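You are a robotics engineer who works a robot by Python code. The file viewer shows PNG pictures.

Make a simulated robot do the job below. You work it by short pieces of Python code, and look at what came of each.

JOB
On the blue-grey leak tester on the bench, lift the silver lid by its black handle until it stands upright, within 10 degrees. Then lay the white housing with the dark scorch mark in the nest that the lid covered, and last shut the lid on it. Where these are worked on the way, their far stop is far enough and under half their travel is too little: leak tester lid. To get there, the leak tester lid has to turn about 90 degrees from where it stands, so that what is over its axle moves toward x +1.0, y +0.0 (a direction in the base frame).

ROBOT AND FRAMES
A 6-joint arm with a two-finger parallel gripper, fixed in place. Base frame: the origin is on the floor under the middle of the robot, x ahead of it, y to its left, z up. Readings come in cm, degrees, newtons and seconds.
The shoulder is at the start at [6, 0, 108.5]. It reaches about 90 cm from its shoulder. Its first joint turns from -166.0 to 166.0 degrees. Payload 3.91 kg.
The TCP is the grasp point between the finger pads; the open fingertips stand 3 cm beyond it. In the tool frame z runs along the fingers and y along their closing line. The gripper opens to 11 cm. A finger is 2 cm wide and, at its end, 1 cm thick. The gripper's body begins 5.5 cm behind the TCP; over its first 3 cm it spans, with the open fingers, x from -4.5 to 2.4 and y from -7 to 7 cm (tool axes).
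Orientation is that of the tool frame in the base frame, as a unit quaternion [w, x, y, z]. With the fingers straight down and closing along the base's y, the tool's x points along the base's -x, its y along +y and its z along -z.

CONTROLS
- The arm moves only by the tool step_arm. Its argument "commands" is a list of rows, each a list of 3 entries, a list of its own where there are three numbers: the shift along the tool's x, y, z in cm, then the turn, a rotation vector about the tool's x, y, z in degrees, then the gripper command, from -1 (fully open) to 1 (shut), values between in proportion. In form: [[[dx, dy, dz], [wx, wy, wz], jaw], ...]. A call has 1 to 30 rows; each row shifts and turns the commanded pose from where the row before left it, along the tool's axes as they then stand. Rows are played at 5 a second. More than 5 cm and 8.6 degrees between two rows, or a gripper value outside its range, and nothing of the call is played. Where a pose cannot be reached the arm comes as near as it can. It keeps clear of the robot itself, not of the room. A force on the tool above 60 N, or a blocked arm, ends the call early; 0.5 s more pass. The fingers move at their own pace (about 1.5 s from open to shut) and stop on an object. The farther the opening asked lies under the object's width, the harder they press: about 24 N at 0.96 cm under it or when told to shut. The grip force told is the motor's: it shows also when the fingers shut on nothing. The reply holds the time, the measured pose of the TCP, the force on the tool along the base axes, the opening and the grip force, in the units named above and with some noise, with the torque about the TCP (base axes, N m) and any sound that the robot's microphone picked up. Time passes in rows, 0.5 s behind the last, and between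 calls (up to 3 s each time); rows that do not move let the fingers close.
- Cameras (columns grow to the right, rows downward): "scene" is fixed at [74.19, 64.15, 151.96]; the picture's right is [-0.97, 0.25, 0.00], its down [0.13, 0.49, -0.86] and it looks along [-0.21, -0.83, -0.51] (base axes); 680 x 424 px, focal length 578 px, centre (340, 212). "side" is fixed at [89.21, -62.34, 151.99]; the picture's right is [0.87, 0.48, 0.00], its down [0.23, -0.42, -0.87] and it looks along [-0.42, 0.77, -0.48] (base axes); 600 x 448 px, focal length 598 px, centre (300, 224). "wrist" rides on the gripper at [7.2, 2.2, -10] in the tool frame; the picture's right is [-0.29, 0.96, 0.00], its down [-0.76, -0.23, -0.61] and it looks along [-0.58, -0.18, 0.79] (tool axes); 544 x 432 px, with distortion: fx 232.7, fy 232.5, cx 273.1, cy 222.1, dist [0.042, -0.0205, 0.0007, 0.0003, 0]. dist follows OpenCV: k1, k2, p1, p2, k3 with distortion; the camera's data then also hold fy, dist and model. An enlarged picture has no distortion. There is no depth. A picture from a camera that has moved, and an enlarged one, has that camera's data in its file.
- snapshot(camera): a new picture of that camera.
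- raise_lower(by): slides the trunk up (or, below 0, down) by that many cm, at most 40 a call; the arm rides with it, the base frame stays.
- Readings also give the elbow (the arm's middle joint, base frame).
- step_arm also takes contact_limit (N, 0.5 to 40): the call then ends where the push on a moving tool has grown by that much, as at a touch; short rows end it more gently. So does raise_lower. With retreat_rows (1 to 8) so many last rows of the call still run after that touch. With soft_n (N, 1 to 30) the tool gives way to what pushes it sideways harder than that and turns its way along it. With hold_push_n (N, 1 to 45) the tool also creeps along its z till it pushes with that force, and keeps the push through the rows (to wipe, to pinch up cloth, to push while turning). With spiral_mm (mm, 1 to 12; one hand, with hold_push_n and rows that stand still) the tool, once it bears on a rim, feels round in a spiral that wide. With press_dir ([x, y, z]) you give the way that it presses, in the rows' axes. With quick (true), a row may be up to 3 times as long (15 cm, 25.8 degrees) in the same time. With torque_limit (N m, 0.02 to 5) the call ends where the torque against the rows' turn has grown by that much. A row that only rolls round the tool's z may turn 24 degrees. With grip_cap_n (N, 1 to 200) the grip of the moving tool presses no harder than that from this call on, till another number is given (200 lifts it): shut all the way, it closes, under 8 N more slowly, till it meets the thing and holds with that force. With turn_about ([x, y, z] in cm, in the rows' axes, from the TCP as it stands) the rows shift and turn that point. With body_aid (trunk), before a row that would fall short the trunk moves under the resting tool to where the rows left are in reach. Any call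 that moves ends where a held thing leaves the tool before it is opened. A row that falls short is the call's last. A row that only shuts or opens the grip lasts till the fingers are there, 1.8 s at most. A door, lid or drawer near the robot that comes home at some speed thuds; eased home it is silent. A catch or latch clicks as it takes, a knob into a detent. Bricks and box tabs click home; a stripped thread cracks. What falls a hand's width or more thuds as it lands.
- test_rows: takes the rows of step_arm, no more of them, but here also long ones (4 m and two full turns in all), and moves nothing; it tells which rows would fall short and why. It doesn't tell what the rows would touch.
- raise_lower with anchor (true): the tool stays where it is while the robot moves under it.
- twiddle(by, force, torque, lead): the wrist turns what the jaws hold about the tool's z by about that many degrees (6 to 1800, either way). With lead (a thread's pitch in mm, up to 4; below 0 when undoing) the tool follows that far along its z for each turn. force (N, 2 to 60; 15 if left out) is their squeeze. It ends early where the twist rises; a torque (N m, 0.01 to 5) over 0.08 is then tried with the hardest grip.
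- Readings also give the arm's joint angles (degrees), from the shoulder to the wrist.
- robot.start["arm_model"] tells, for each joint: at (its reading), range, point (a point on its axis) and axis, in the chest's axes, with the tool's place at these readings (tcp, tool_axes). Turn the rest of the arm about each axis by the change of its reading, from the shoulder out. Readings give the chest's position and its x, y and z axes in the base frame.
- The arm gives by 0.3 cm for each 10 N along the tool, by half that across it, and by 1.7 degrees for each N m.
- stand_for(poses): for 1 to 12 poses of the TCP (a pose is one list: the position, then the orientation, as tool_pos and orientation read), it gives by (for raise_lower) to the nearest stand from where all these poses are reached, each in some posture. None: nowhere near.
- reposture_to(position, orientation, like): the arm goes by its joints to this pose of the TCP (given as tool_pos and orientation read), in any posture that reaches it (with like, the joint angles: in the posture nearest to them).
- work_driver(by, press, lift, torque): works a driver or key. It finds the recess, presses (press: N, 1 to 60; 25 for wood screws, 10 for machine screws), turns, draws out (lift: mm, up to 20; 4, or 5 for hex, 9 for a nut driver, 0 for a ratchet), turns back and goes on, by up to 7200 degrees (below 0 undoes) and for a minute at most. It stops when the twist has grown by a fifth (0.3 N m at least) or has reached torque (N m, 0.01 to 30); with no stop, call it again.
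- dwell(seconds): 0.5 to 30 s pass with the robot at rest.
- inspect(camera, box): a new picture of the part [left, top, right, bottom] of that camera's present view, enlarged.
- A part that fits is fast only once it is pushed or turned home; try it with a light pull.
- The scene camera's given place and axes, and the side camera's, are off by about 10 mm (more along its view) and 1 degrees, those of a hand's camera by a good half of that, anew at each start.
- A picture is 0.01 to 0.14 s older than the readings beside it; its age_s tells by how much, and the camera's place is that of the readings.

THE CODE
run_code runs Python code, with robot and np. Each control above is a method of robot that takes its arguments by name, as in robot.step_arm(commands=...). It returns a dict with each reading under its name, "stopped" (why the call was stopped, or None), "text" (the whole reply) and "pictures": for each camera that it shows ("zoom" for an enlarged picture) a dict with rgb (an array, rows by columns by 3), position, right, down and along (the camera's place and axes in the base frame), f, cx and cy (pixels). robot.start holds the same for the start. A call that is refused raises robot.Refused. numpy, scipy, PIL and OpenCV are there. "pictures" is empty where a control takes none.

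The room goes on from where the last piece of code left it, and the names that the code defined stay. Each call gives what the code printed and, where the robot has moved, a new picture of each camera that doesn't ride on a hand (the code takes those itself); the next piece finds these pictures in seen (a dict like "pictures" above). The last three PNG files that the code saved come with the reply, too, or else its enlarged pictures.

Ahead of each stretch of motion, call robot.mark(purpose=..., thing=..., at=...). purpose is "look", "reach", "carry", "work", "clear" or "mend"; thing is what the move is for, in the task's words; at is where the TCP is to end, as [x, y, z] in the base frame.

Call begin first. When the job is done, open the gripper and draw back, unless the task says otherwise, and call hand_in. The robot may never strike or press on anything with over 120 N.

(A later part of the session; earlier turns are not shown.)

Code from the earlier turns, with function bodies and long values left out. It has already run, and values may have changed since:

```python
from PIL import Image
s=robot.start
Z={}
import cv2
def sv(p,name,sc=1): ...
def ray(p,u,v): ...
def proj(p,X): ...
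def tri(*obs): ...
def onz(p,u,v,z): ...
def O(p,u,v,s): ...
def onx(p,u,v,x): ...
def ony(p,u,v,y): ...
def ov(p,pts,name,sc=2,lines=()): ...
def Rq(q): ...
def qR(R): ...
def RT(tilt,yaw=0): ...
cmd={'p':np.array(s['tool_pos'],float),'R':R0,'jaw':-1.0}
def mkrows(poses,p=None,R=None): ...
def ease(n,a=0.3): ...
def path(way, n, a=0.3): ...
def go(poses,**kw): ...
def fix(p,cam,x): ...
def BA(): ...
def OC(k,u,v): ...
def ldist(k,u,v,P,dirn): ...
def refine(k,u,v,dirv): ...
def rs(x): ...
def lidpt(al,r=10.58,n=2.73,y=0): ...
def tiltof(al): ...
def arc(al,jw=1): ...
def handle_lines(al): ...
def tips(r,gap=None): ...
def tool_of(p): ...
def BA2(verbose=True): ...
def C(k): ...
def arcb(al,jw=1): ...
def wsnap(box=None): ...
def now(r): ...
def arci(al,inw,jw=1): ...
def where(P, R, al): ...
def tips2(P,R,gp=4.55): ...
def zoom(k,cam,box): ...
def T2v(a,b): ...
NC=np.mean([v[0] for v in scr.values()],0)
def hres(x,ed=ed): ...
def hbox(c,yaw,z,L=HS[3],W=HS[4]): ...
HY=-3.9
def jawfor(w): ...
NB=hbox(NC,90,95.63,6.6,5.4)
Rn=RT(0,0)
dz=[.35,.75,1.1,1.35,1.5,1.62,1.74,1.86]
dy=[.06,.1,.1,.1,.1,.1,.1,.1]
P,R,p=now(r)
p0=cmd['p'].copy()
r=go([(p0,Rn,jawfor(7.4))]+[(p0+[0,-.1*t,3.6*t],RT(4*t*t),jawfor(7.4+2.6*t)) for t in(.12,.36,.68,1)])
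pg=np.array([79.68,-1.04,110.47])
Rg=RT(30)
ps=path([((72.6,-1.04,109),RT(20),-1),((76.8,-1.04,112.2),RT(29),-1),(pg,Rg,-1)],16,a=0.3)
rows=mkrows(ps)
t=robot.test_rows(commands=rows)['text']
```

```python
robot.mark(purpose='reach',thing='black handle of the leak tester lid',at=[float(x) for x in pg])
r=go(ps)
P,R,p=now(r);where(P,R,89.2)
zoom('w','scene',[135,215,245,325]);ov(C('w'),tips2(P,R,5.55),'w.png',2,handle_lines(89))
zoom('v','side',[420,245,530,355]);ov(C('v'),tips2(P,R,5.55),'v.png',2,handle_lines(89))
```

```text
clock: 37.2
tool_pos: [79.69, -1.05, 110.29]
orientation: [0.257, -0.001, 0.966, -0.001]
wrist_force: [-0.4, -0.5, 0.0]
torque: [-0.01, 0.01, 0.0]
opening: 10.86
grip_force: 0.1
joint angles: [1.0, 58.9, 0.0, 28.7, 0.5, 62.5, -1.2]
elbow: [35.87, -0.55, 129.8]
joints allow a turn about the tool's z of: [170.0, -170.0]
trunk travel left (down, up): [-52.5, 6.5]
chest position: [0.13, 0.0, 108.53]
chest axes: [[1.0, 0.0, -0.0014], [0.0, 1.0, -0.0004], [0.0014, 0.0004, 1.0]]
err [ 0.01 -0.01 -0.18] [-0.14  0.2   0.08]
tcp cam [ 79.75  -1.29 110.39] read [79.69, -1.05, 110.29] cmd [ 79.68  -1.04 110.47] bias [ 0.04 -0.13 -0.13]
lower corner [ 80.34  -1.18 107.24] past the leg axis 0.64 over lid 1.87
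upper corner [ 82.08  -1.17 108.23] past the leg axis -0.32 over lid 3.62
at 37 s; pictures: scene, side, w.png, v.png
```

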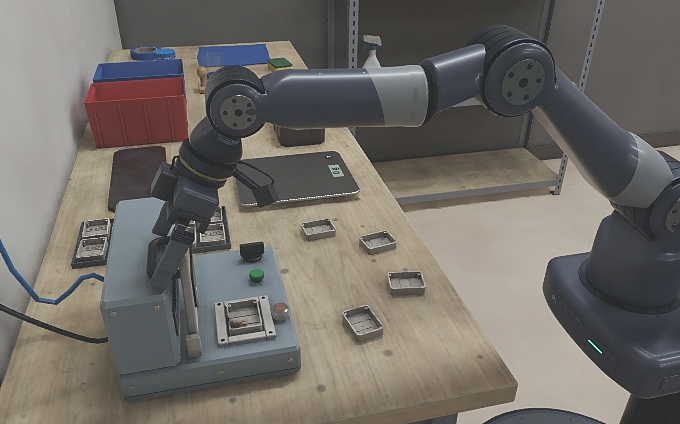

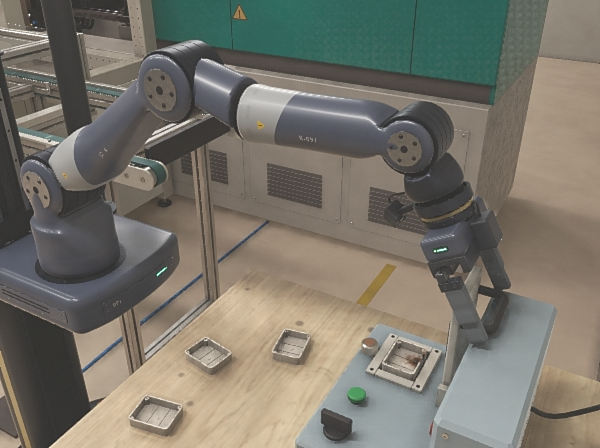

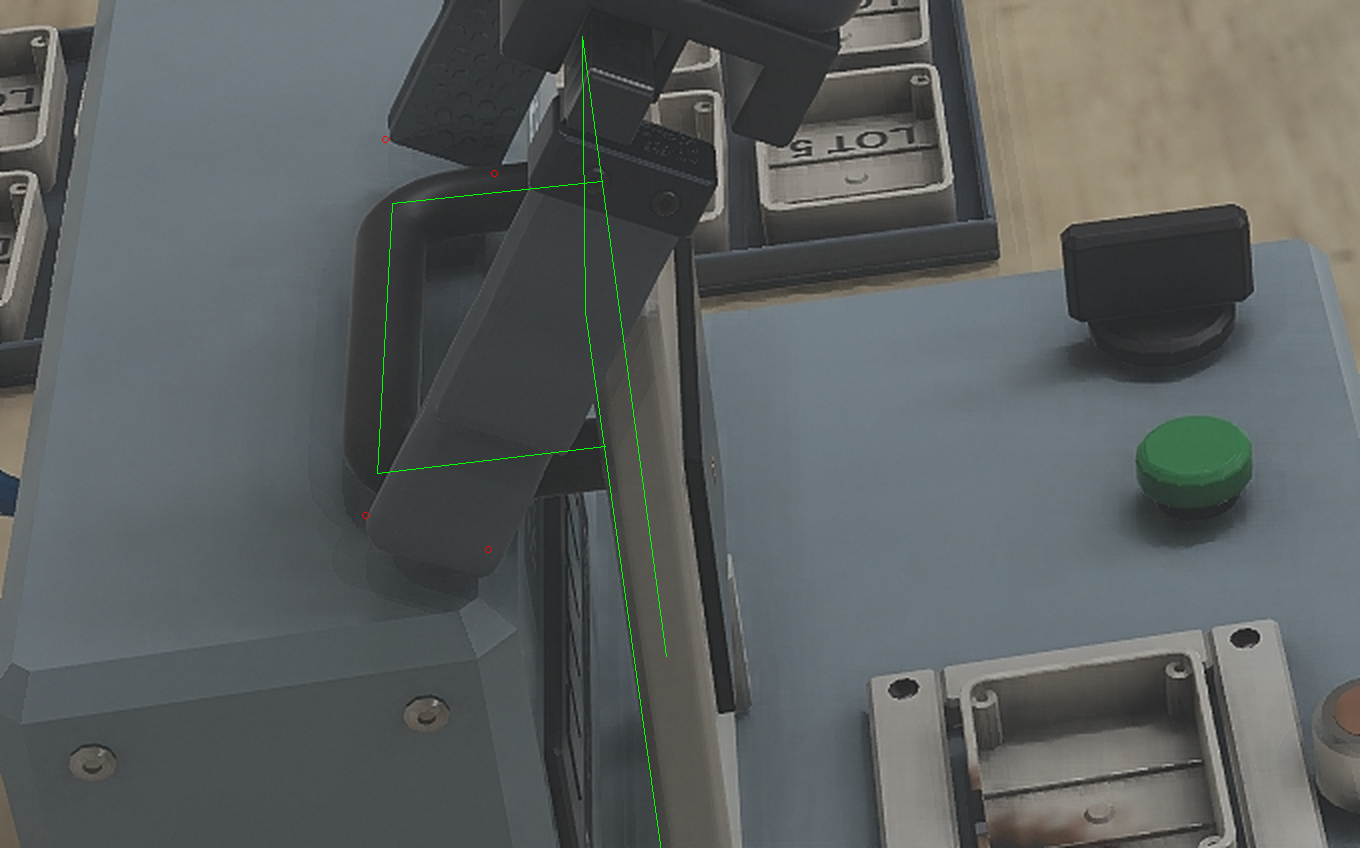

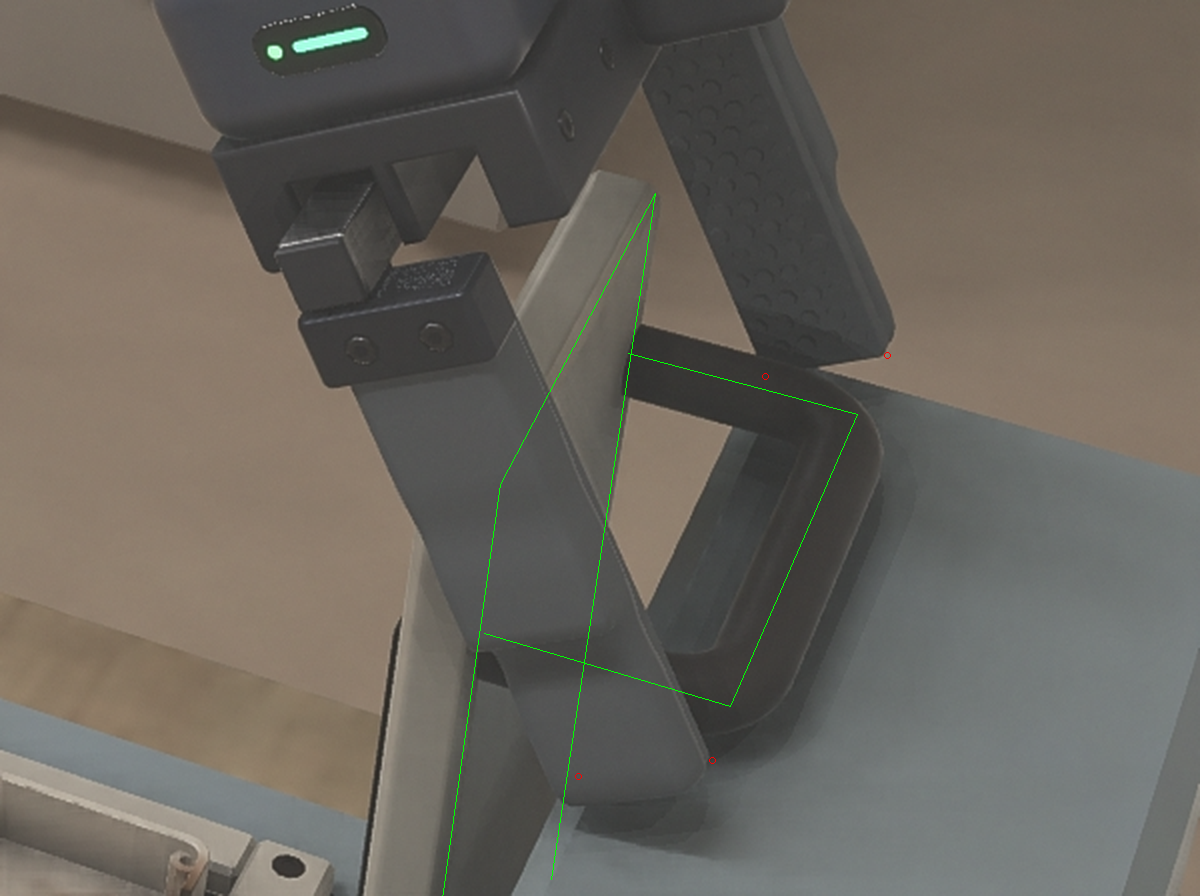

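```python
r=go([(cmd['p'],cmd['R'],1)],grip_cap_n=10)
assert 8.9<r['opening']<9.25
als=[88,86,83,79,74,68,62,56,50,44,38,32,26,21,17,14,12]
inw=np.interp(als,[10,30,50,76,89],[.05,.2,.4,.45,.15])
robot.mark(purpose='work',thing='leak tester lid, shut by its black handle',at=[float(x) for x in arc(0)[0]])
r=go([arci(a,w) for a,w in zip(als,inw)])
P,R,p=now(r);where(P,R,12)
zoom('w','scene',[180,245,310,355]);ov(C('w'),tips2(P,R),'w.png',2,handle_lines(12))
zoom('n6','wrist',[160,60,400,260]);ov(C('n6'),[],'n6.png',2,handle_lines(12))
```

```text
clock: 38.6
tool_pos: [79.6, -1.06, 110.53]
orientation: [0.258, -0.001, 0.966, -0.001]
wrist_force: [1.1, 3.8, -0.4]
mean force: [0.23, 0.85, -0.33]
torque: [0.0, -0.07, -0.01]
opening: 9.1
grip_force: 9.4
joint angles: [1.0, 58.7, 0.0, 29.0, 0.5, 62.2, -1.2]
elbow: [35.87, -0.55, 129.8]
joints allow a turn about the tool's z of: [170.0, -170.0]
trunk travel left (down, up): [-52.5, 6.5]
chest position: [0.21, 0.09, 108.54]
chest axes: [[1.0, 0.0002, -0.0015], [-0.0002, 1.0, -0.0007], [0.0015, 0.0007, 1.0]]
err [-0.08 -0.02  0.06] [-0.14  0.09  0.08]
clock: 42.4
tool_pos: [67.39, -0.98, 104.71]
orientation: [0.304, 0.001, 0.953, -0.001]
wrist_force: [6.9, 3.5, 0.6]
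torque: [0.02, -0.15, 0.03]
opening: 9.09
grip_force: 9.5
joint angles: [1.1, 38.6, 0.0, 77.2, 1.0, 28.7, -1.7]
elbow: [26.29, -0.58, 139.01]
joints allow a turn about the tool's z of: [170.0, -170.0]
trunk travel left (down, up): [-52.5, 6.5]
chest position: [0.24, 0.09, 108.54]
chest axes: [[1.0, 0.0, -0.0018], [0.0, 1.0, -0.0007], [0.0018, 0.0007, 1.0]]
err [ 0.19  0.06 -0.06] [-0.07 -0.18 -0.14]
tcp cam [ 67.57  -1.07 104.54] read [67.39, -0.98, 104.71] cmd [ 67.2   -1.04 104.77] bias [ 0.28  0.02 -0.14]
lower corner [ 68.4   -1.03 101.6 ] past the leg axis 0.19 over lid 1.66
upper corner [ 70.03  -1.03 102.76] past the leg axis 1.54 over lid 3.14
at 42 s; pictures: scene, side, w.png, n6.png
```

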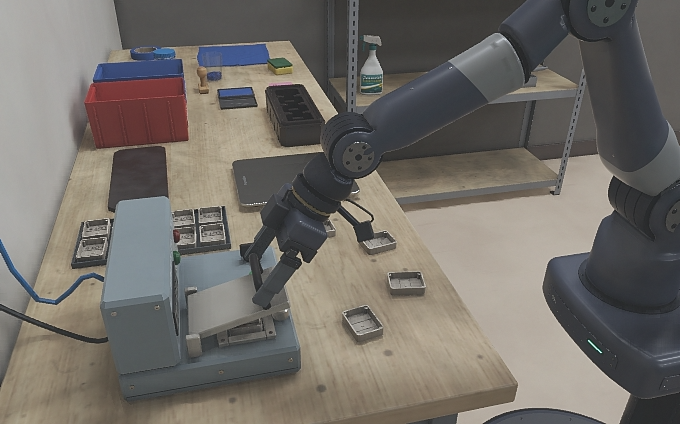

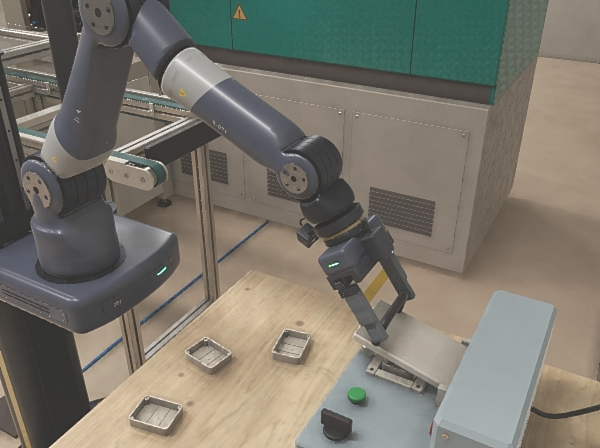

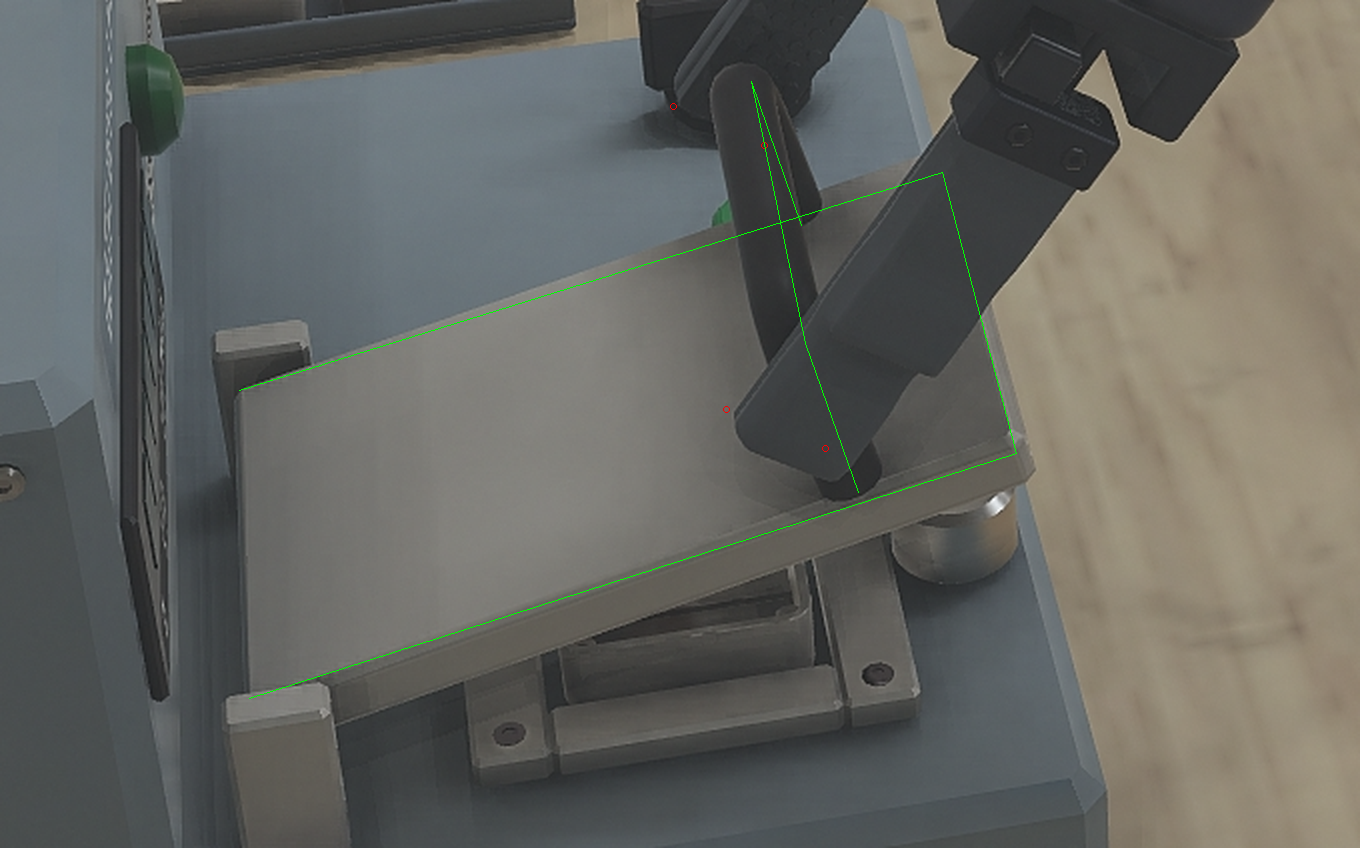

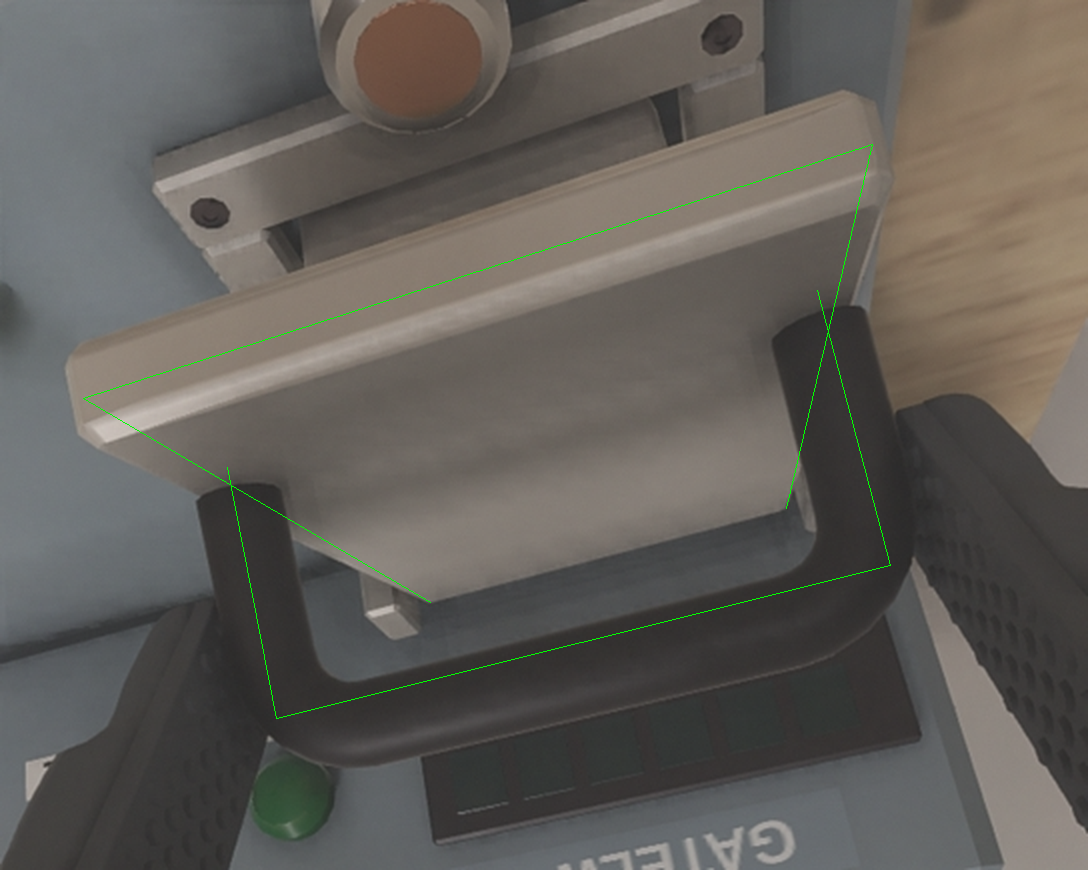

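```python
als=[10.5,8.5,6.5,4.5,3,1.8,.8,0,-.7,-1.3,-1.9,-2.5,-3.1]
r=go([arci(a,.18) for a in als],contact_limit=6)
P,R,p=now(r);where(P,R,0)
zoom('w','scene',[180,260,300,360]);ov(C('w'),tips2(P,R),'w.png',2,handle_lines(0))
zoom('v','side',[345,295,475,395]);ov(C('v'),tips2(P,R),'v.png',2,handle_lines(0))
zoom('n6','wrist',[160,70,400,260]);ov(C('n6'),[],'n6.png',2,handle_lines(0))
```

```text
clock: 45.2
tool_pos: [66.47, -1.01, 102.13]
orientation: [0.314, 0.0, 0.95, 0.0]
wrist_force: [5.4, 3.9, 4.4]
torque: [0.01, -0.19, -0.11]
opening: 9.09
grip_force: 10.1
joint angles: [1.3, 39.5, 0.0, 81.2, 2.0, 22.7, -2.8]
elbow: [26.61, -0.46, 138.37]
joints allow a turn about the tool's z of: [170.0, -170.0]
trunk travel left (down, up): [-52.5, 6.5]
chest position: [0.18, 0.1, 108.55]
chest axes: [[1.0, 0.0, -0.0012], [0.0, 1.0, -0.0008], [0.0012, 0.0008, 1.0]]
err [0.12 0.03 0.07] [ 0.   -0.37  0.  ]
tcp cam [ 66.51  -0.93 102.14] read [66.47, -1.01, 102.13] cmd [ 66.35  -1.04 102.06] bias [0.14 0.07 0.08]
lower corner [67.47 -0.97 99.13] past the leg axis -0.06 over lid 1.3
upper corner [ 69.08  -0.97 100.32] past the leg axis 1.55 over lid 2.49
at 45 s; pictures: scene, side, w.png, v.png, n6.png
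```

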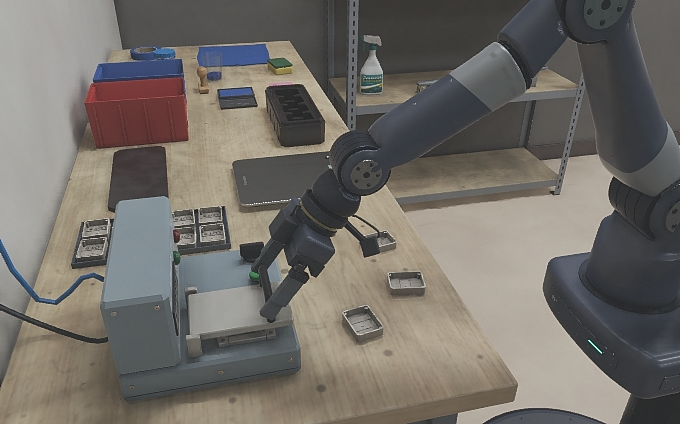

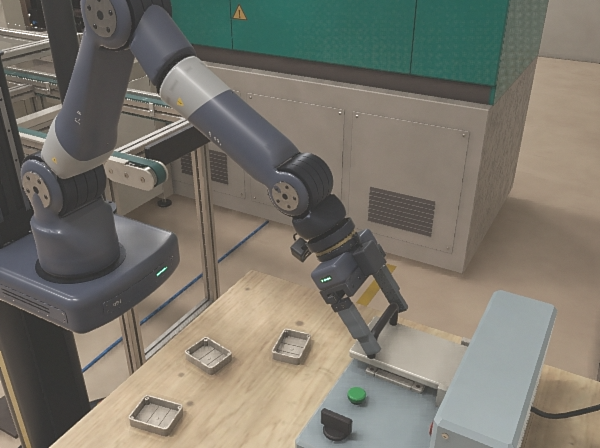

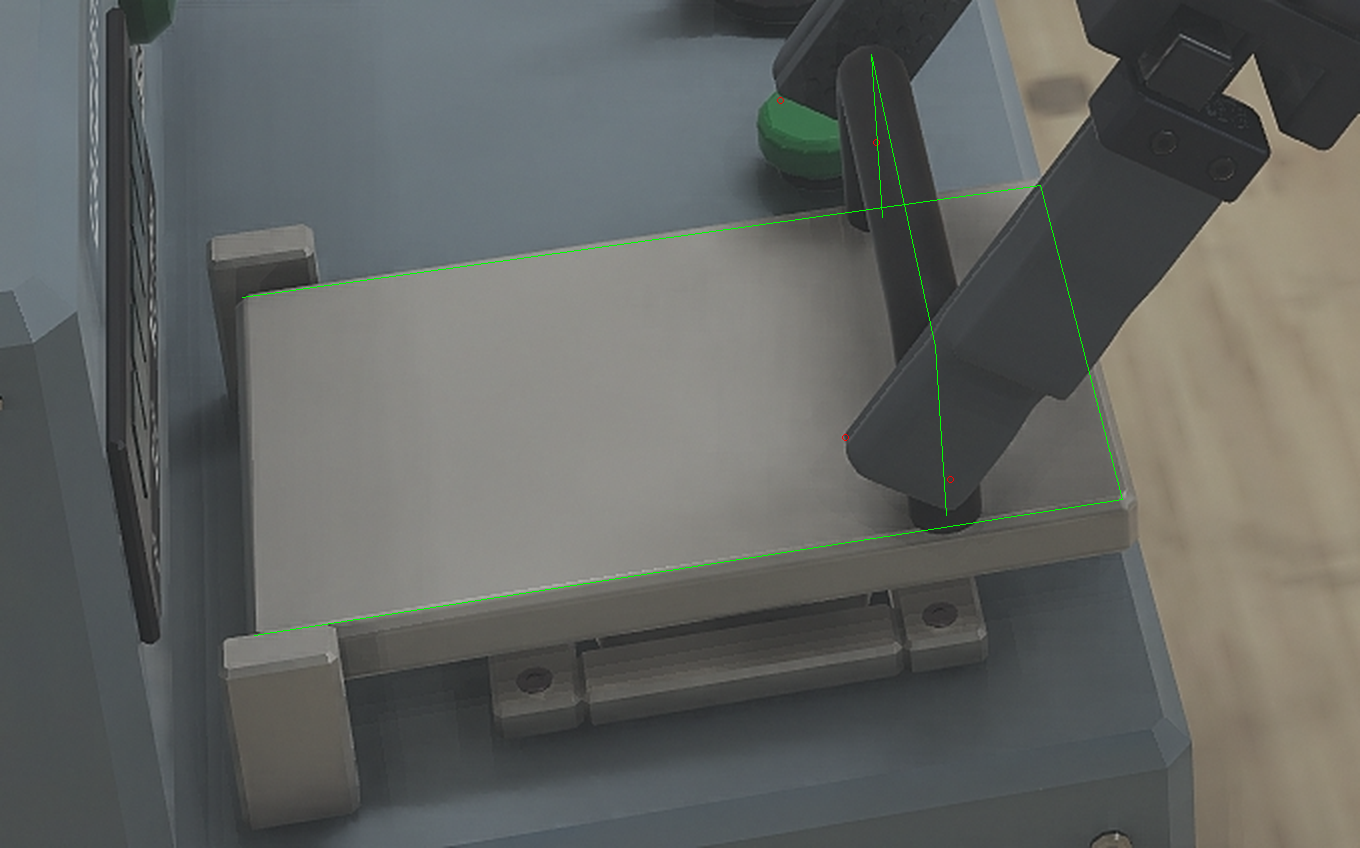

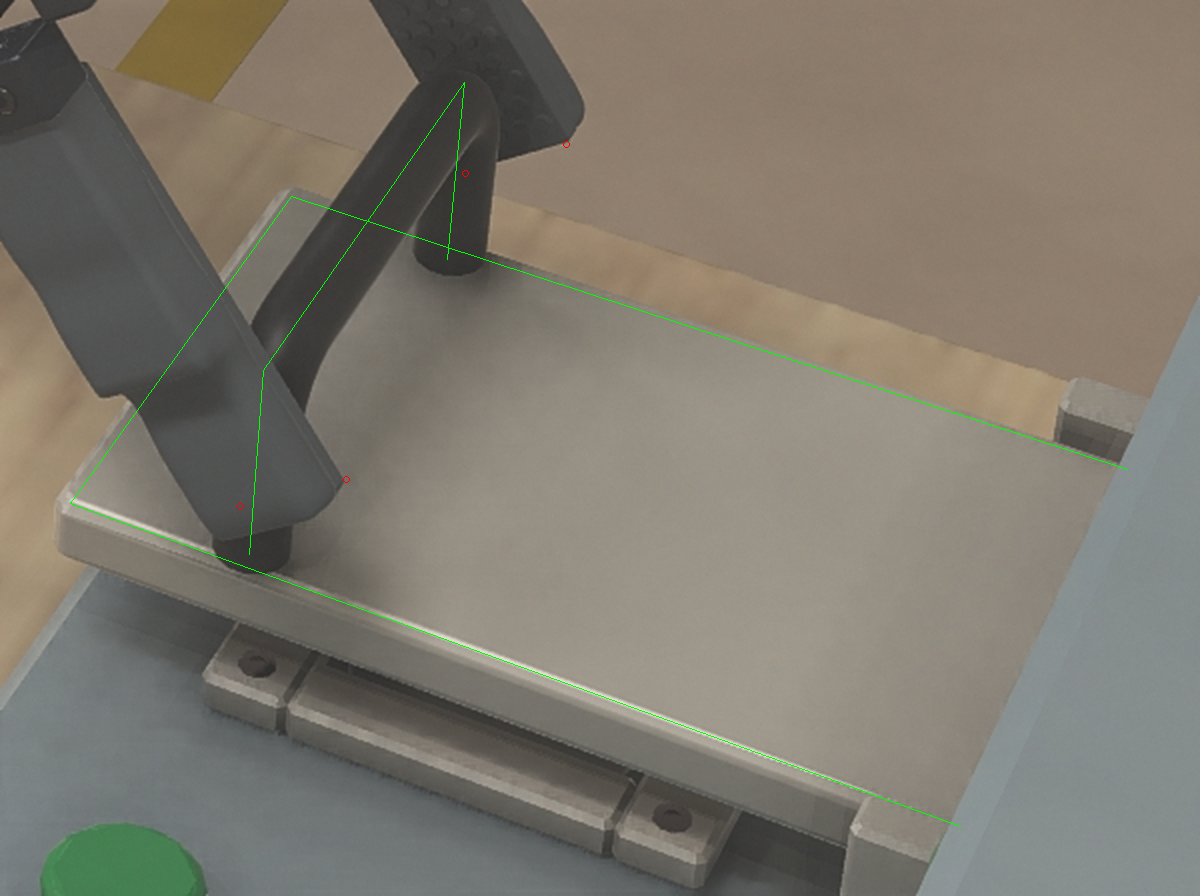

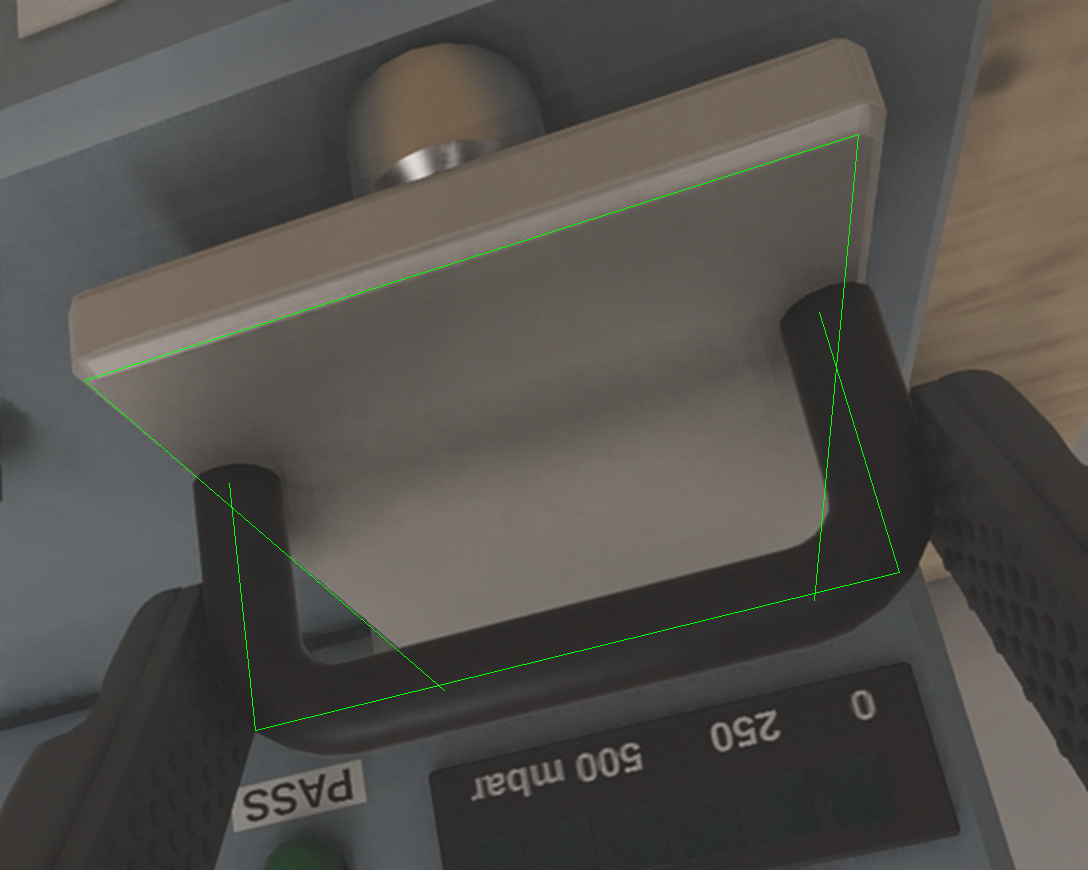

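```python
def lidshift(k):
    # vertical picture shift of the lid's front corner against the start picture
    A=Z['e']['rgb'].astype(np.float32).mean(2);B=Z[k]['rgb'].astype(np.float32).mean(2)
    out=[]
    for (x0,x1,y0,y1) in((500,545,270,292),(380,420,280,310)):
        best=[]
        for dy in np.arange(-6,6.01,.1):
            Bs=cv2.warpAffine(B,np.float32([[1,0,0],[0,1,dy]]),B.shape[::-1])
            a=np.diff(A[y0:y1,x0:x1],axis=0).ravel();b=np.diff(Bs[y0:y1,x0:x1],axis=0).ravel()
            best.append((np.corrcoef(a,b)[0,1],round(dy,1)))
        out.append(max(best))
    return out
print('before',lidshift('w'))
p0=cmd['p'].copy();Rc=cmd['R']
r=go([(p0+[.08*t,0,-.36*t],Rc,1) for t in(.35,.7,1)],contact_limit=7)
zoom('w','scene',[180,260,300,360]);print('after',lidshift('w'))
```

```text
before [(np.float64(0.8889837728151012), np.float64(2.1)), (np.float64(0.6848689940907383), np.float64(1.5))]
clock: 46.1
tool_pos: [66.44, -0.96, 102.11]
orientation: [0.315, 0.001, 0.949, 0.001]
wrist_force: [4.6, 4.7, 7.0]
torque: [0.18, -0.18, -0.01]
opening: 9.1
grip_force: 10.3
joint angles: [1.3, 39.5, 0.0, 81.5, 2.4, 22.3, -3.1]
elbow: [26.61, -0.46, 138.37]
joints allow a turn about the tool's z of: [170.0, -170.0]
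trunk travel left (down, up): [-52.5, 6.5]
chest position: [0.15, 0.06, 108.46]
chest axes: [[1.0, 0.0, -0.0009], [0.0, 1.0, -0.0008], [0.0009, 0.0008, 1.0]]
err [0.01 0.08 0.41] [ 0.14 -0.52 -0.07]
after [(np.float64(0.792163766538972), np.float64(1.3)), (np.float64(0.736446706409705), np.float64(0.8))]
at 46 s; pictures: scene, side, w.png
```

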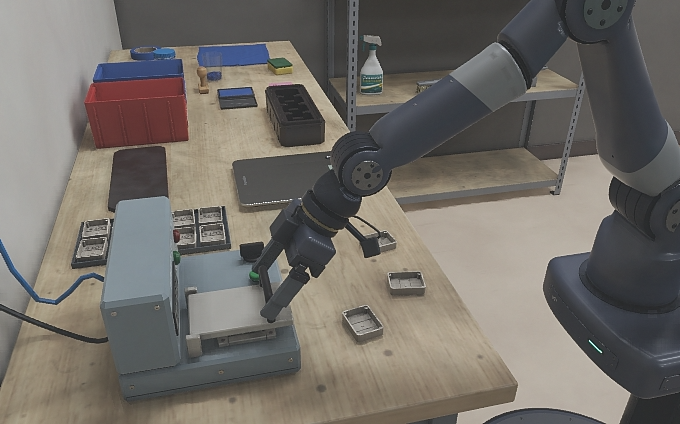

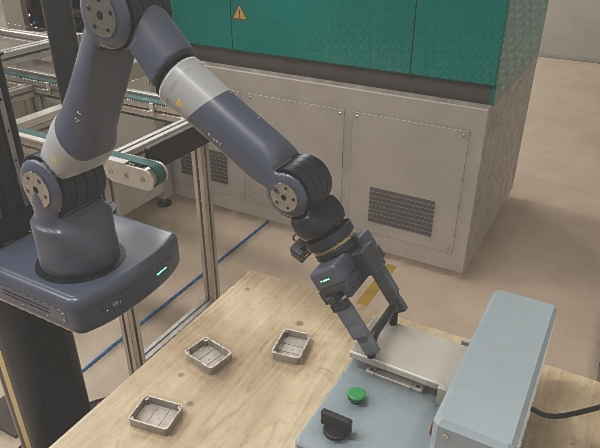

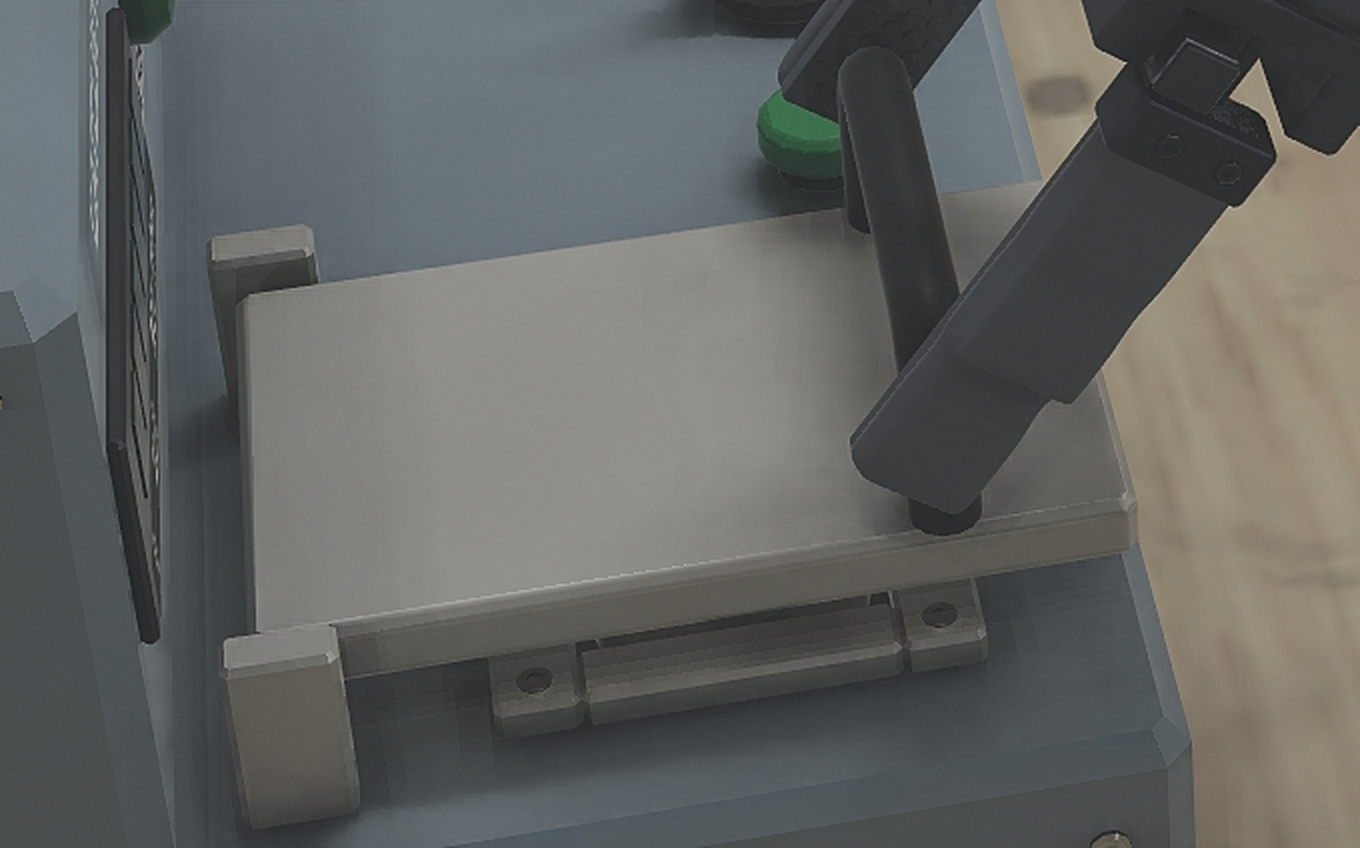

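```python
p0=cmd['p'].copy();Rc=cmd['R'];p1=p0+[0,0,.3]
end=p1-Rc.apply([0,0,14])
robot.mark(purpose='clear',thing='leak tester lid, shut',at=[float(x) for x in end])
r=go([(p1,Rc,1),(p1,Rc,-1)]+[(p1+(end-p1)*t,Rc,-1) for t in ease(10,.35)])
zoom('w','scene',[180,260,300,360]);print('after',lidshift('w'))
zoom('v','side',[310,280,480,448])
zoom('n6','wrist',[190,70,390,250])
now_s=robot.snapshot(camera='scene')['pictures']['scene']['rgb'].astype(float)
df=cv2.GaussianBlur(np.abs(now_s-s['pictures']['scene']['rgb']).mean(2),(0,0),1)
Image.fromarray(np.clip(df*5,0,255).astype(np.uint8)).save('diff.png')
```

```text
clock: 49.7
tool_pos: [58.05, -1.13, 113.23]
orientation: [0.309, 0.0, 0.951, -0.002]
wrist_force: [0.4, -0.1, 0.1]
torque: [-0.01, 0.0, 0.03]
opening: 11.0
grip_force: 0.1
joint angles: [1.6, 19.5, 0.0, 89.8, 1.3, 34.6, -2.4]
elbow: [15.41, -0.44, 143.77]
joints allow a turn about the tool's z of: [170.0, -170.0]
trunk travel left (down, up): [-52.5, 6.5]
chest position: [0.12, 0.02, 108.45]
chest axes: [[1.0, 0.0, -0.0006], [0.0, 1.0, -0.0004], [0.0006, 0.0004, 1.0]]
err [-0.11 -0.09 -0.06] [-0.22  0.21 -0.07]
after [(np.float64(0.791704859076884), np.float64(2.7)), (np.float64(0.7471978289884482), np.float64(1.8))]
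at 50 s; pictures: scene, side, v.png, n6.png, diff.png
```

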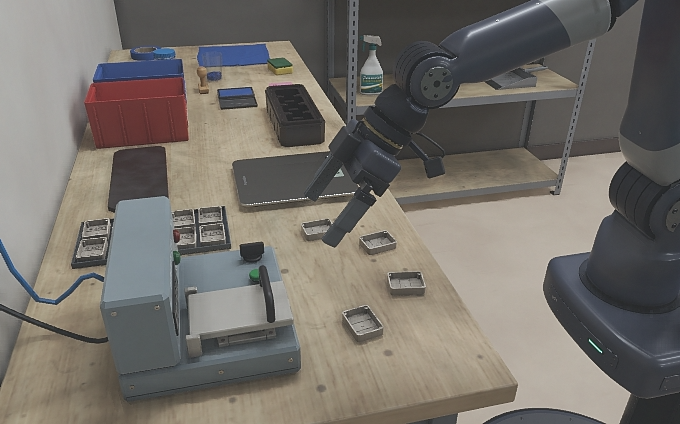

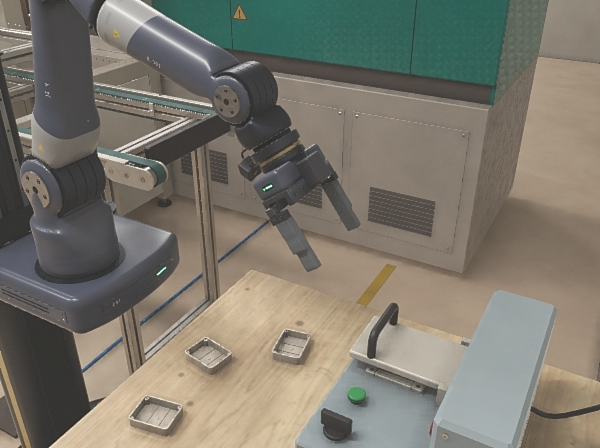

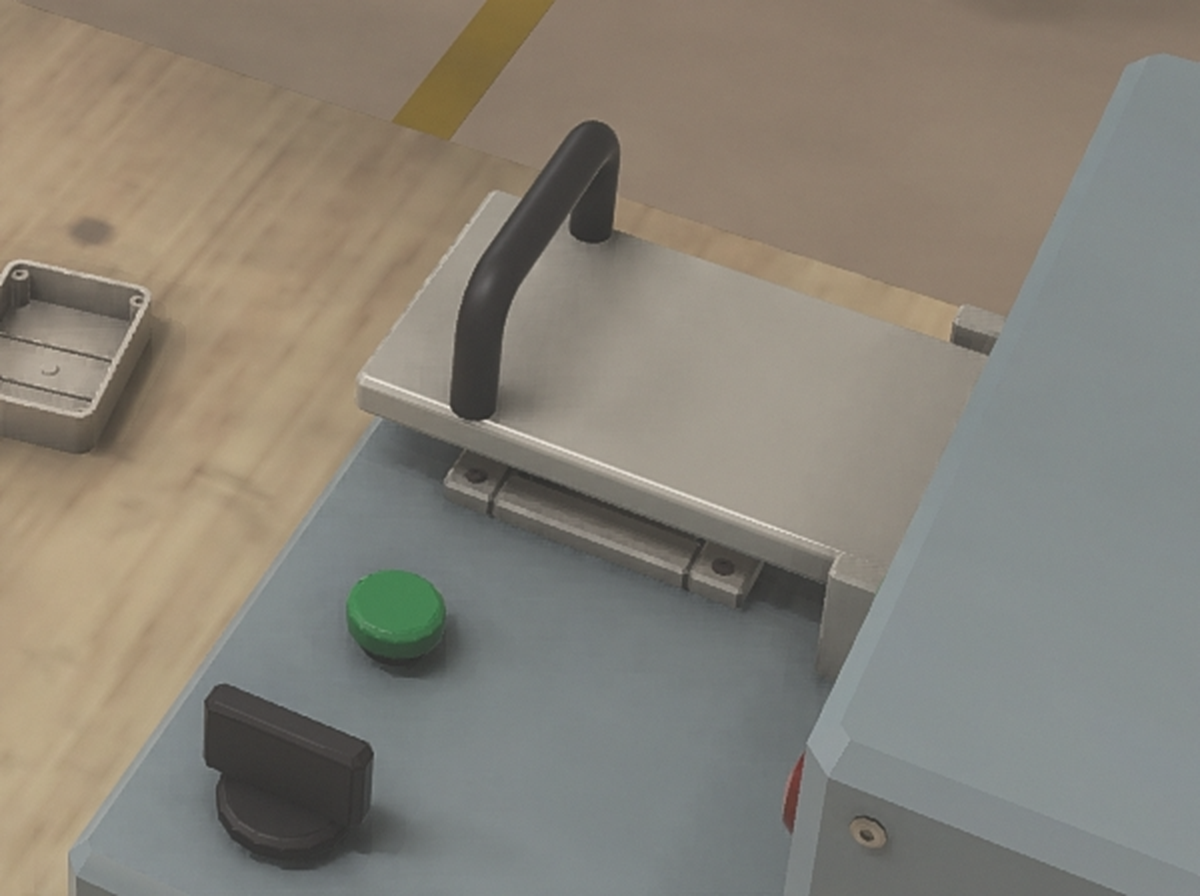

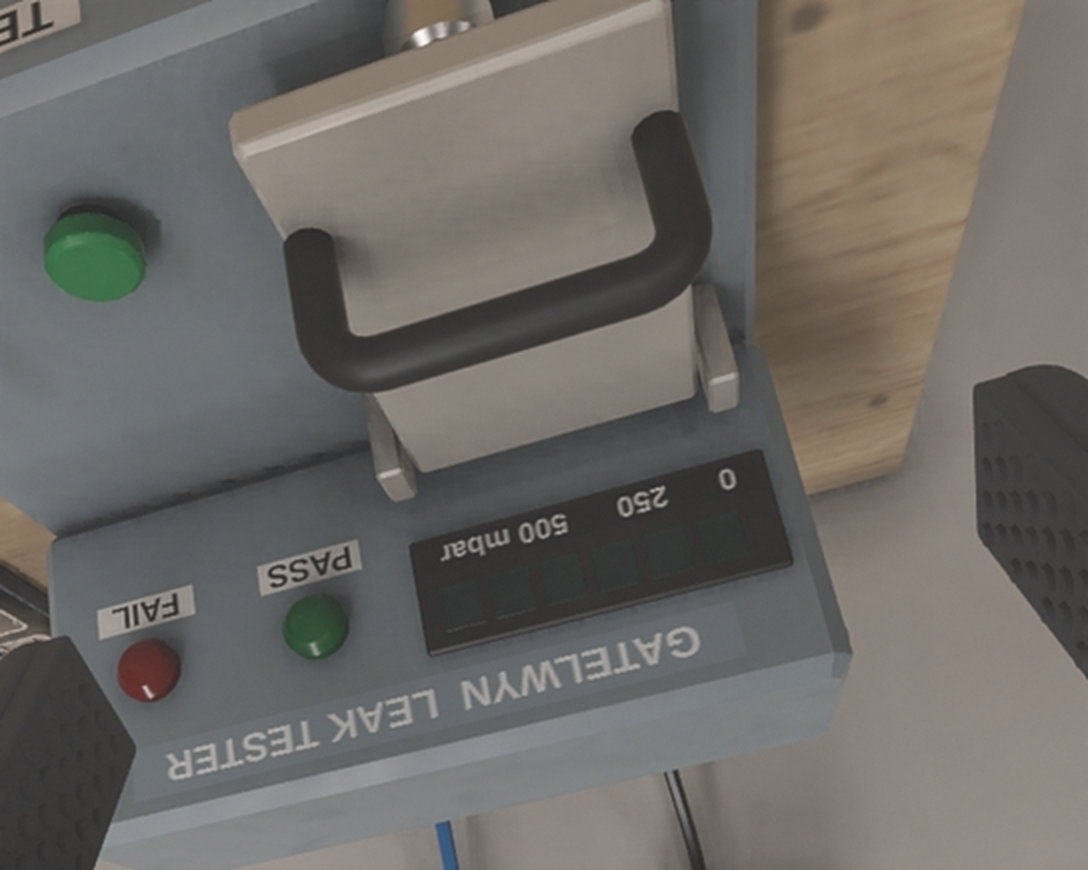

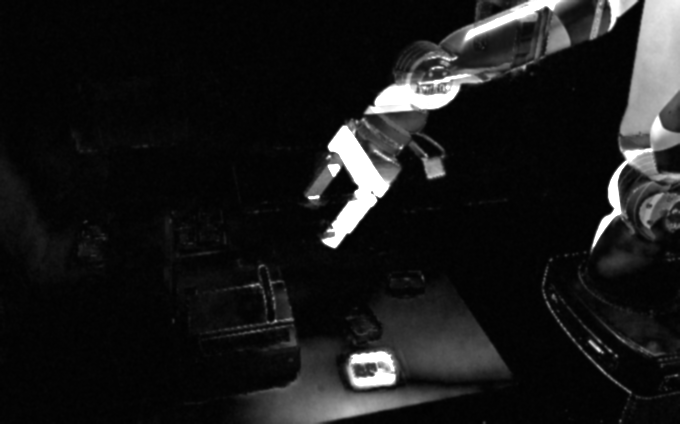

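```python
zoom('w','scene',[180,260,300,360])
px=np.linalg.norm(proj(C('e'),lidpt(1,12.5,-.5,4.5))-proj(C('e'),lidpt(0,12.5,-.5,4.5)))
print('lid angle from start, deg',round(lidshift('w')[0][1]/px,2))
zoom('n1','scene',[205,305,300,360])
zoom('n6','wrist',[230,40,350,135])
```

```text
lid angle from start, deg 0.53
at 50 s; pictures: w.png, n1.png, n6.png
```

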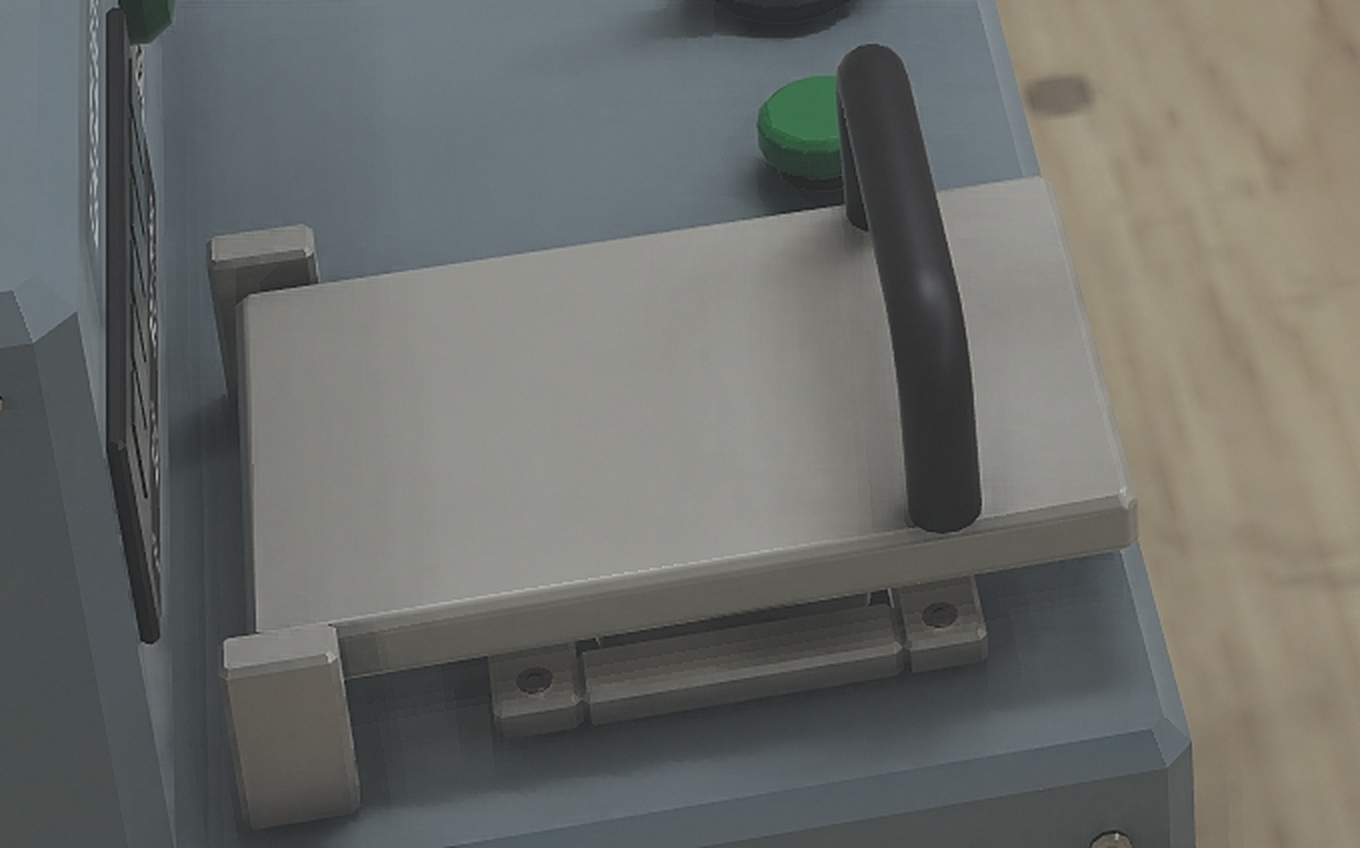

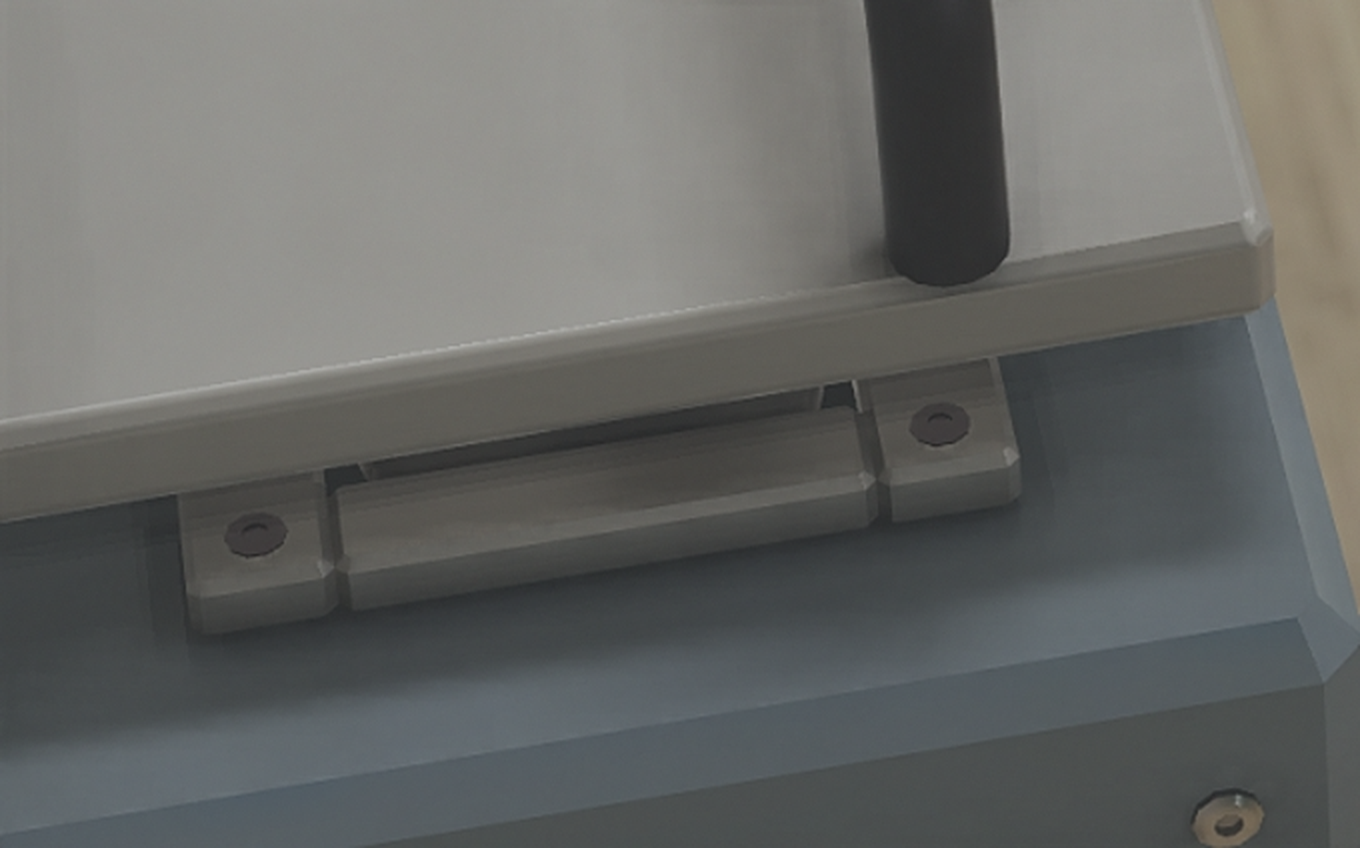

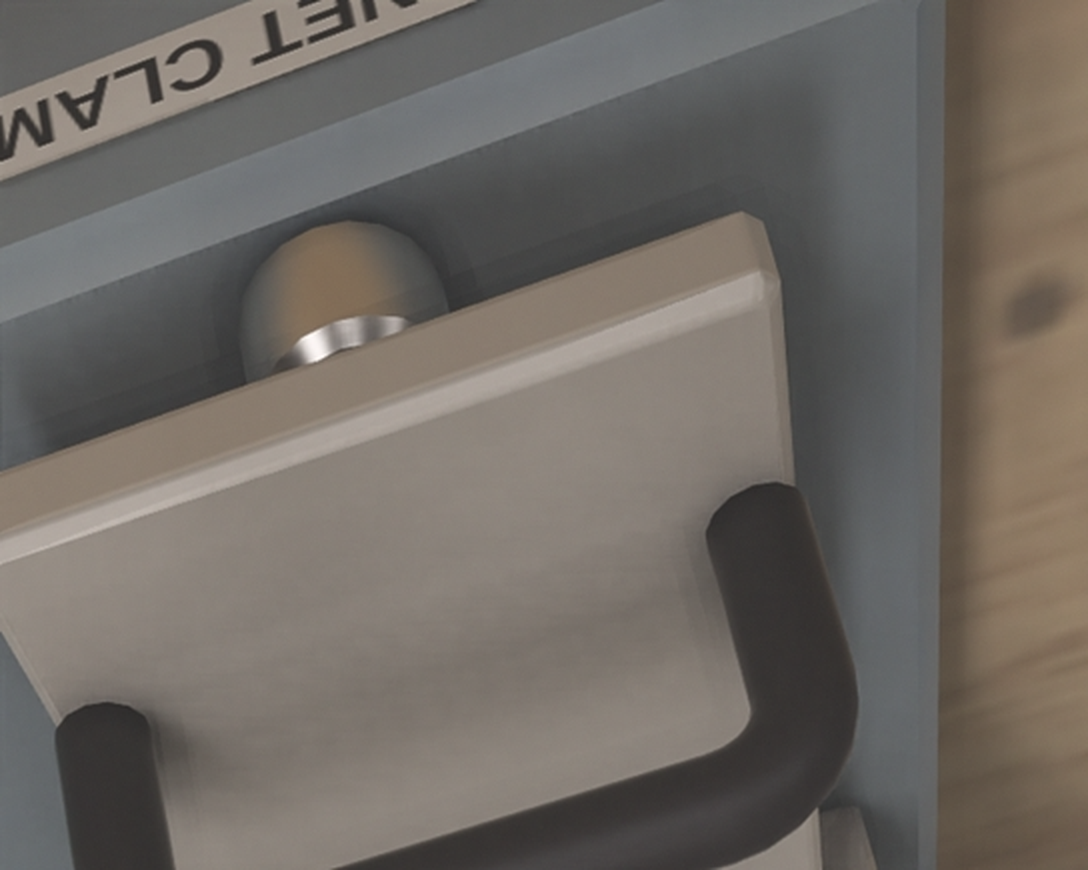

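Request:
hand_in()

```text
Handed in.
```

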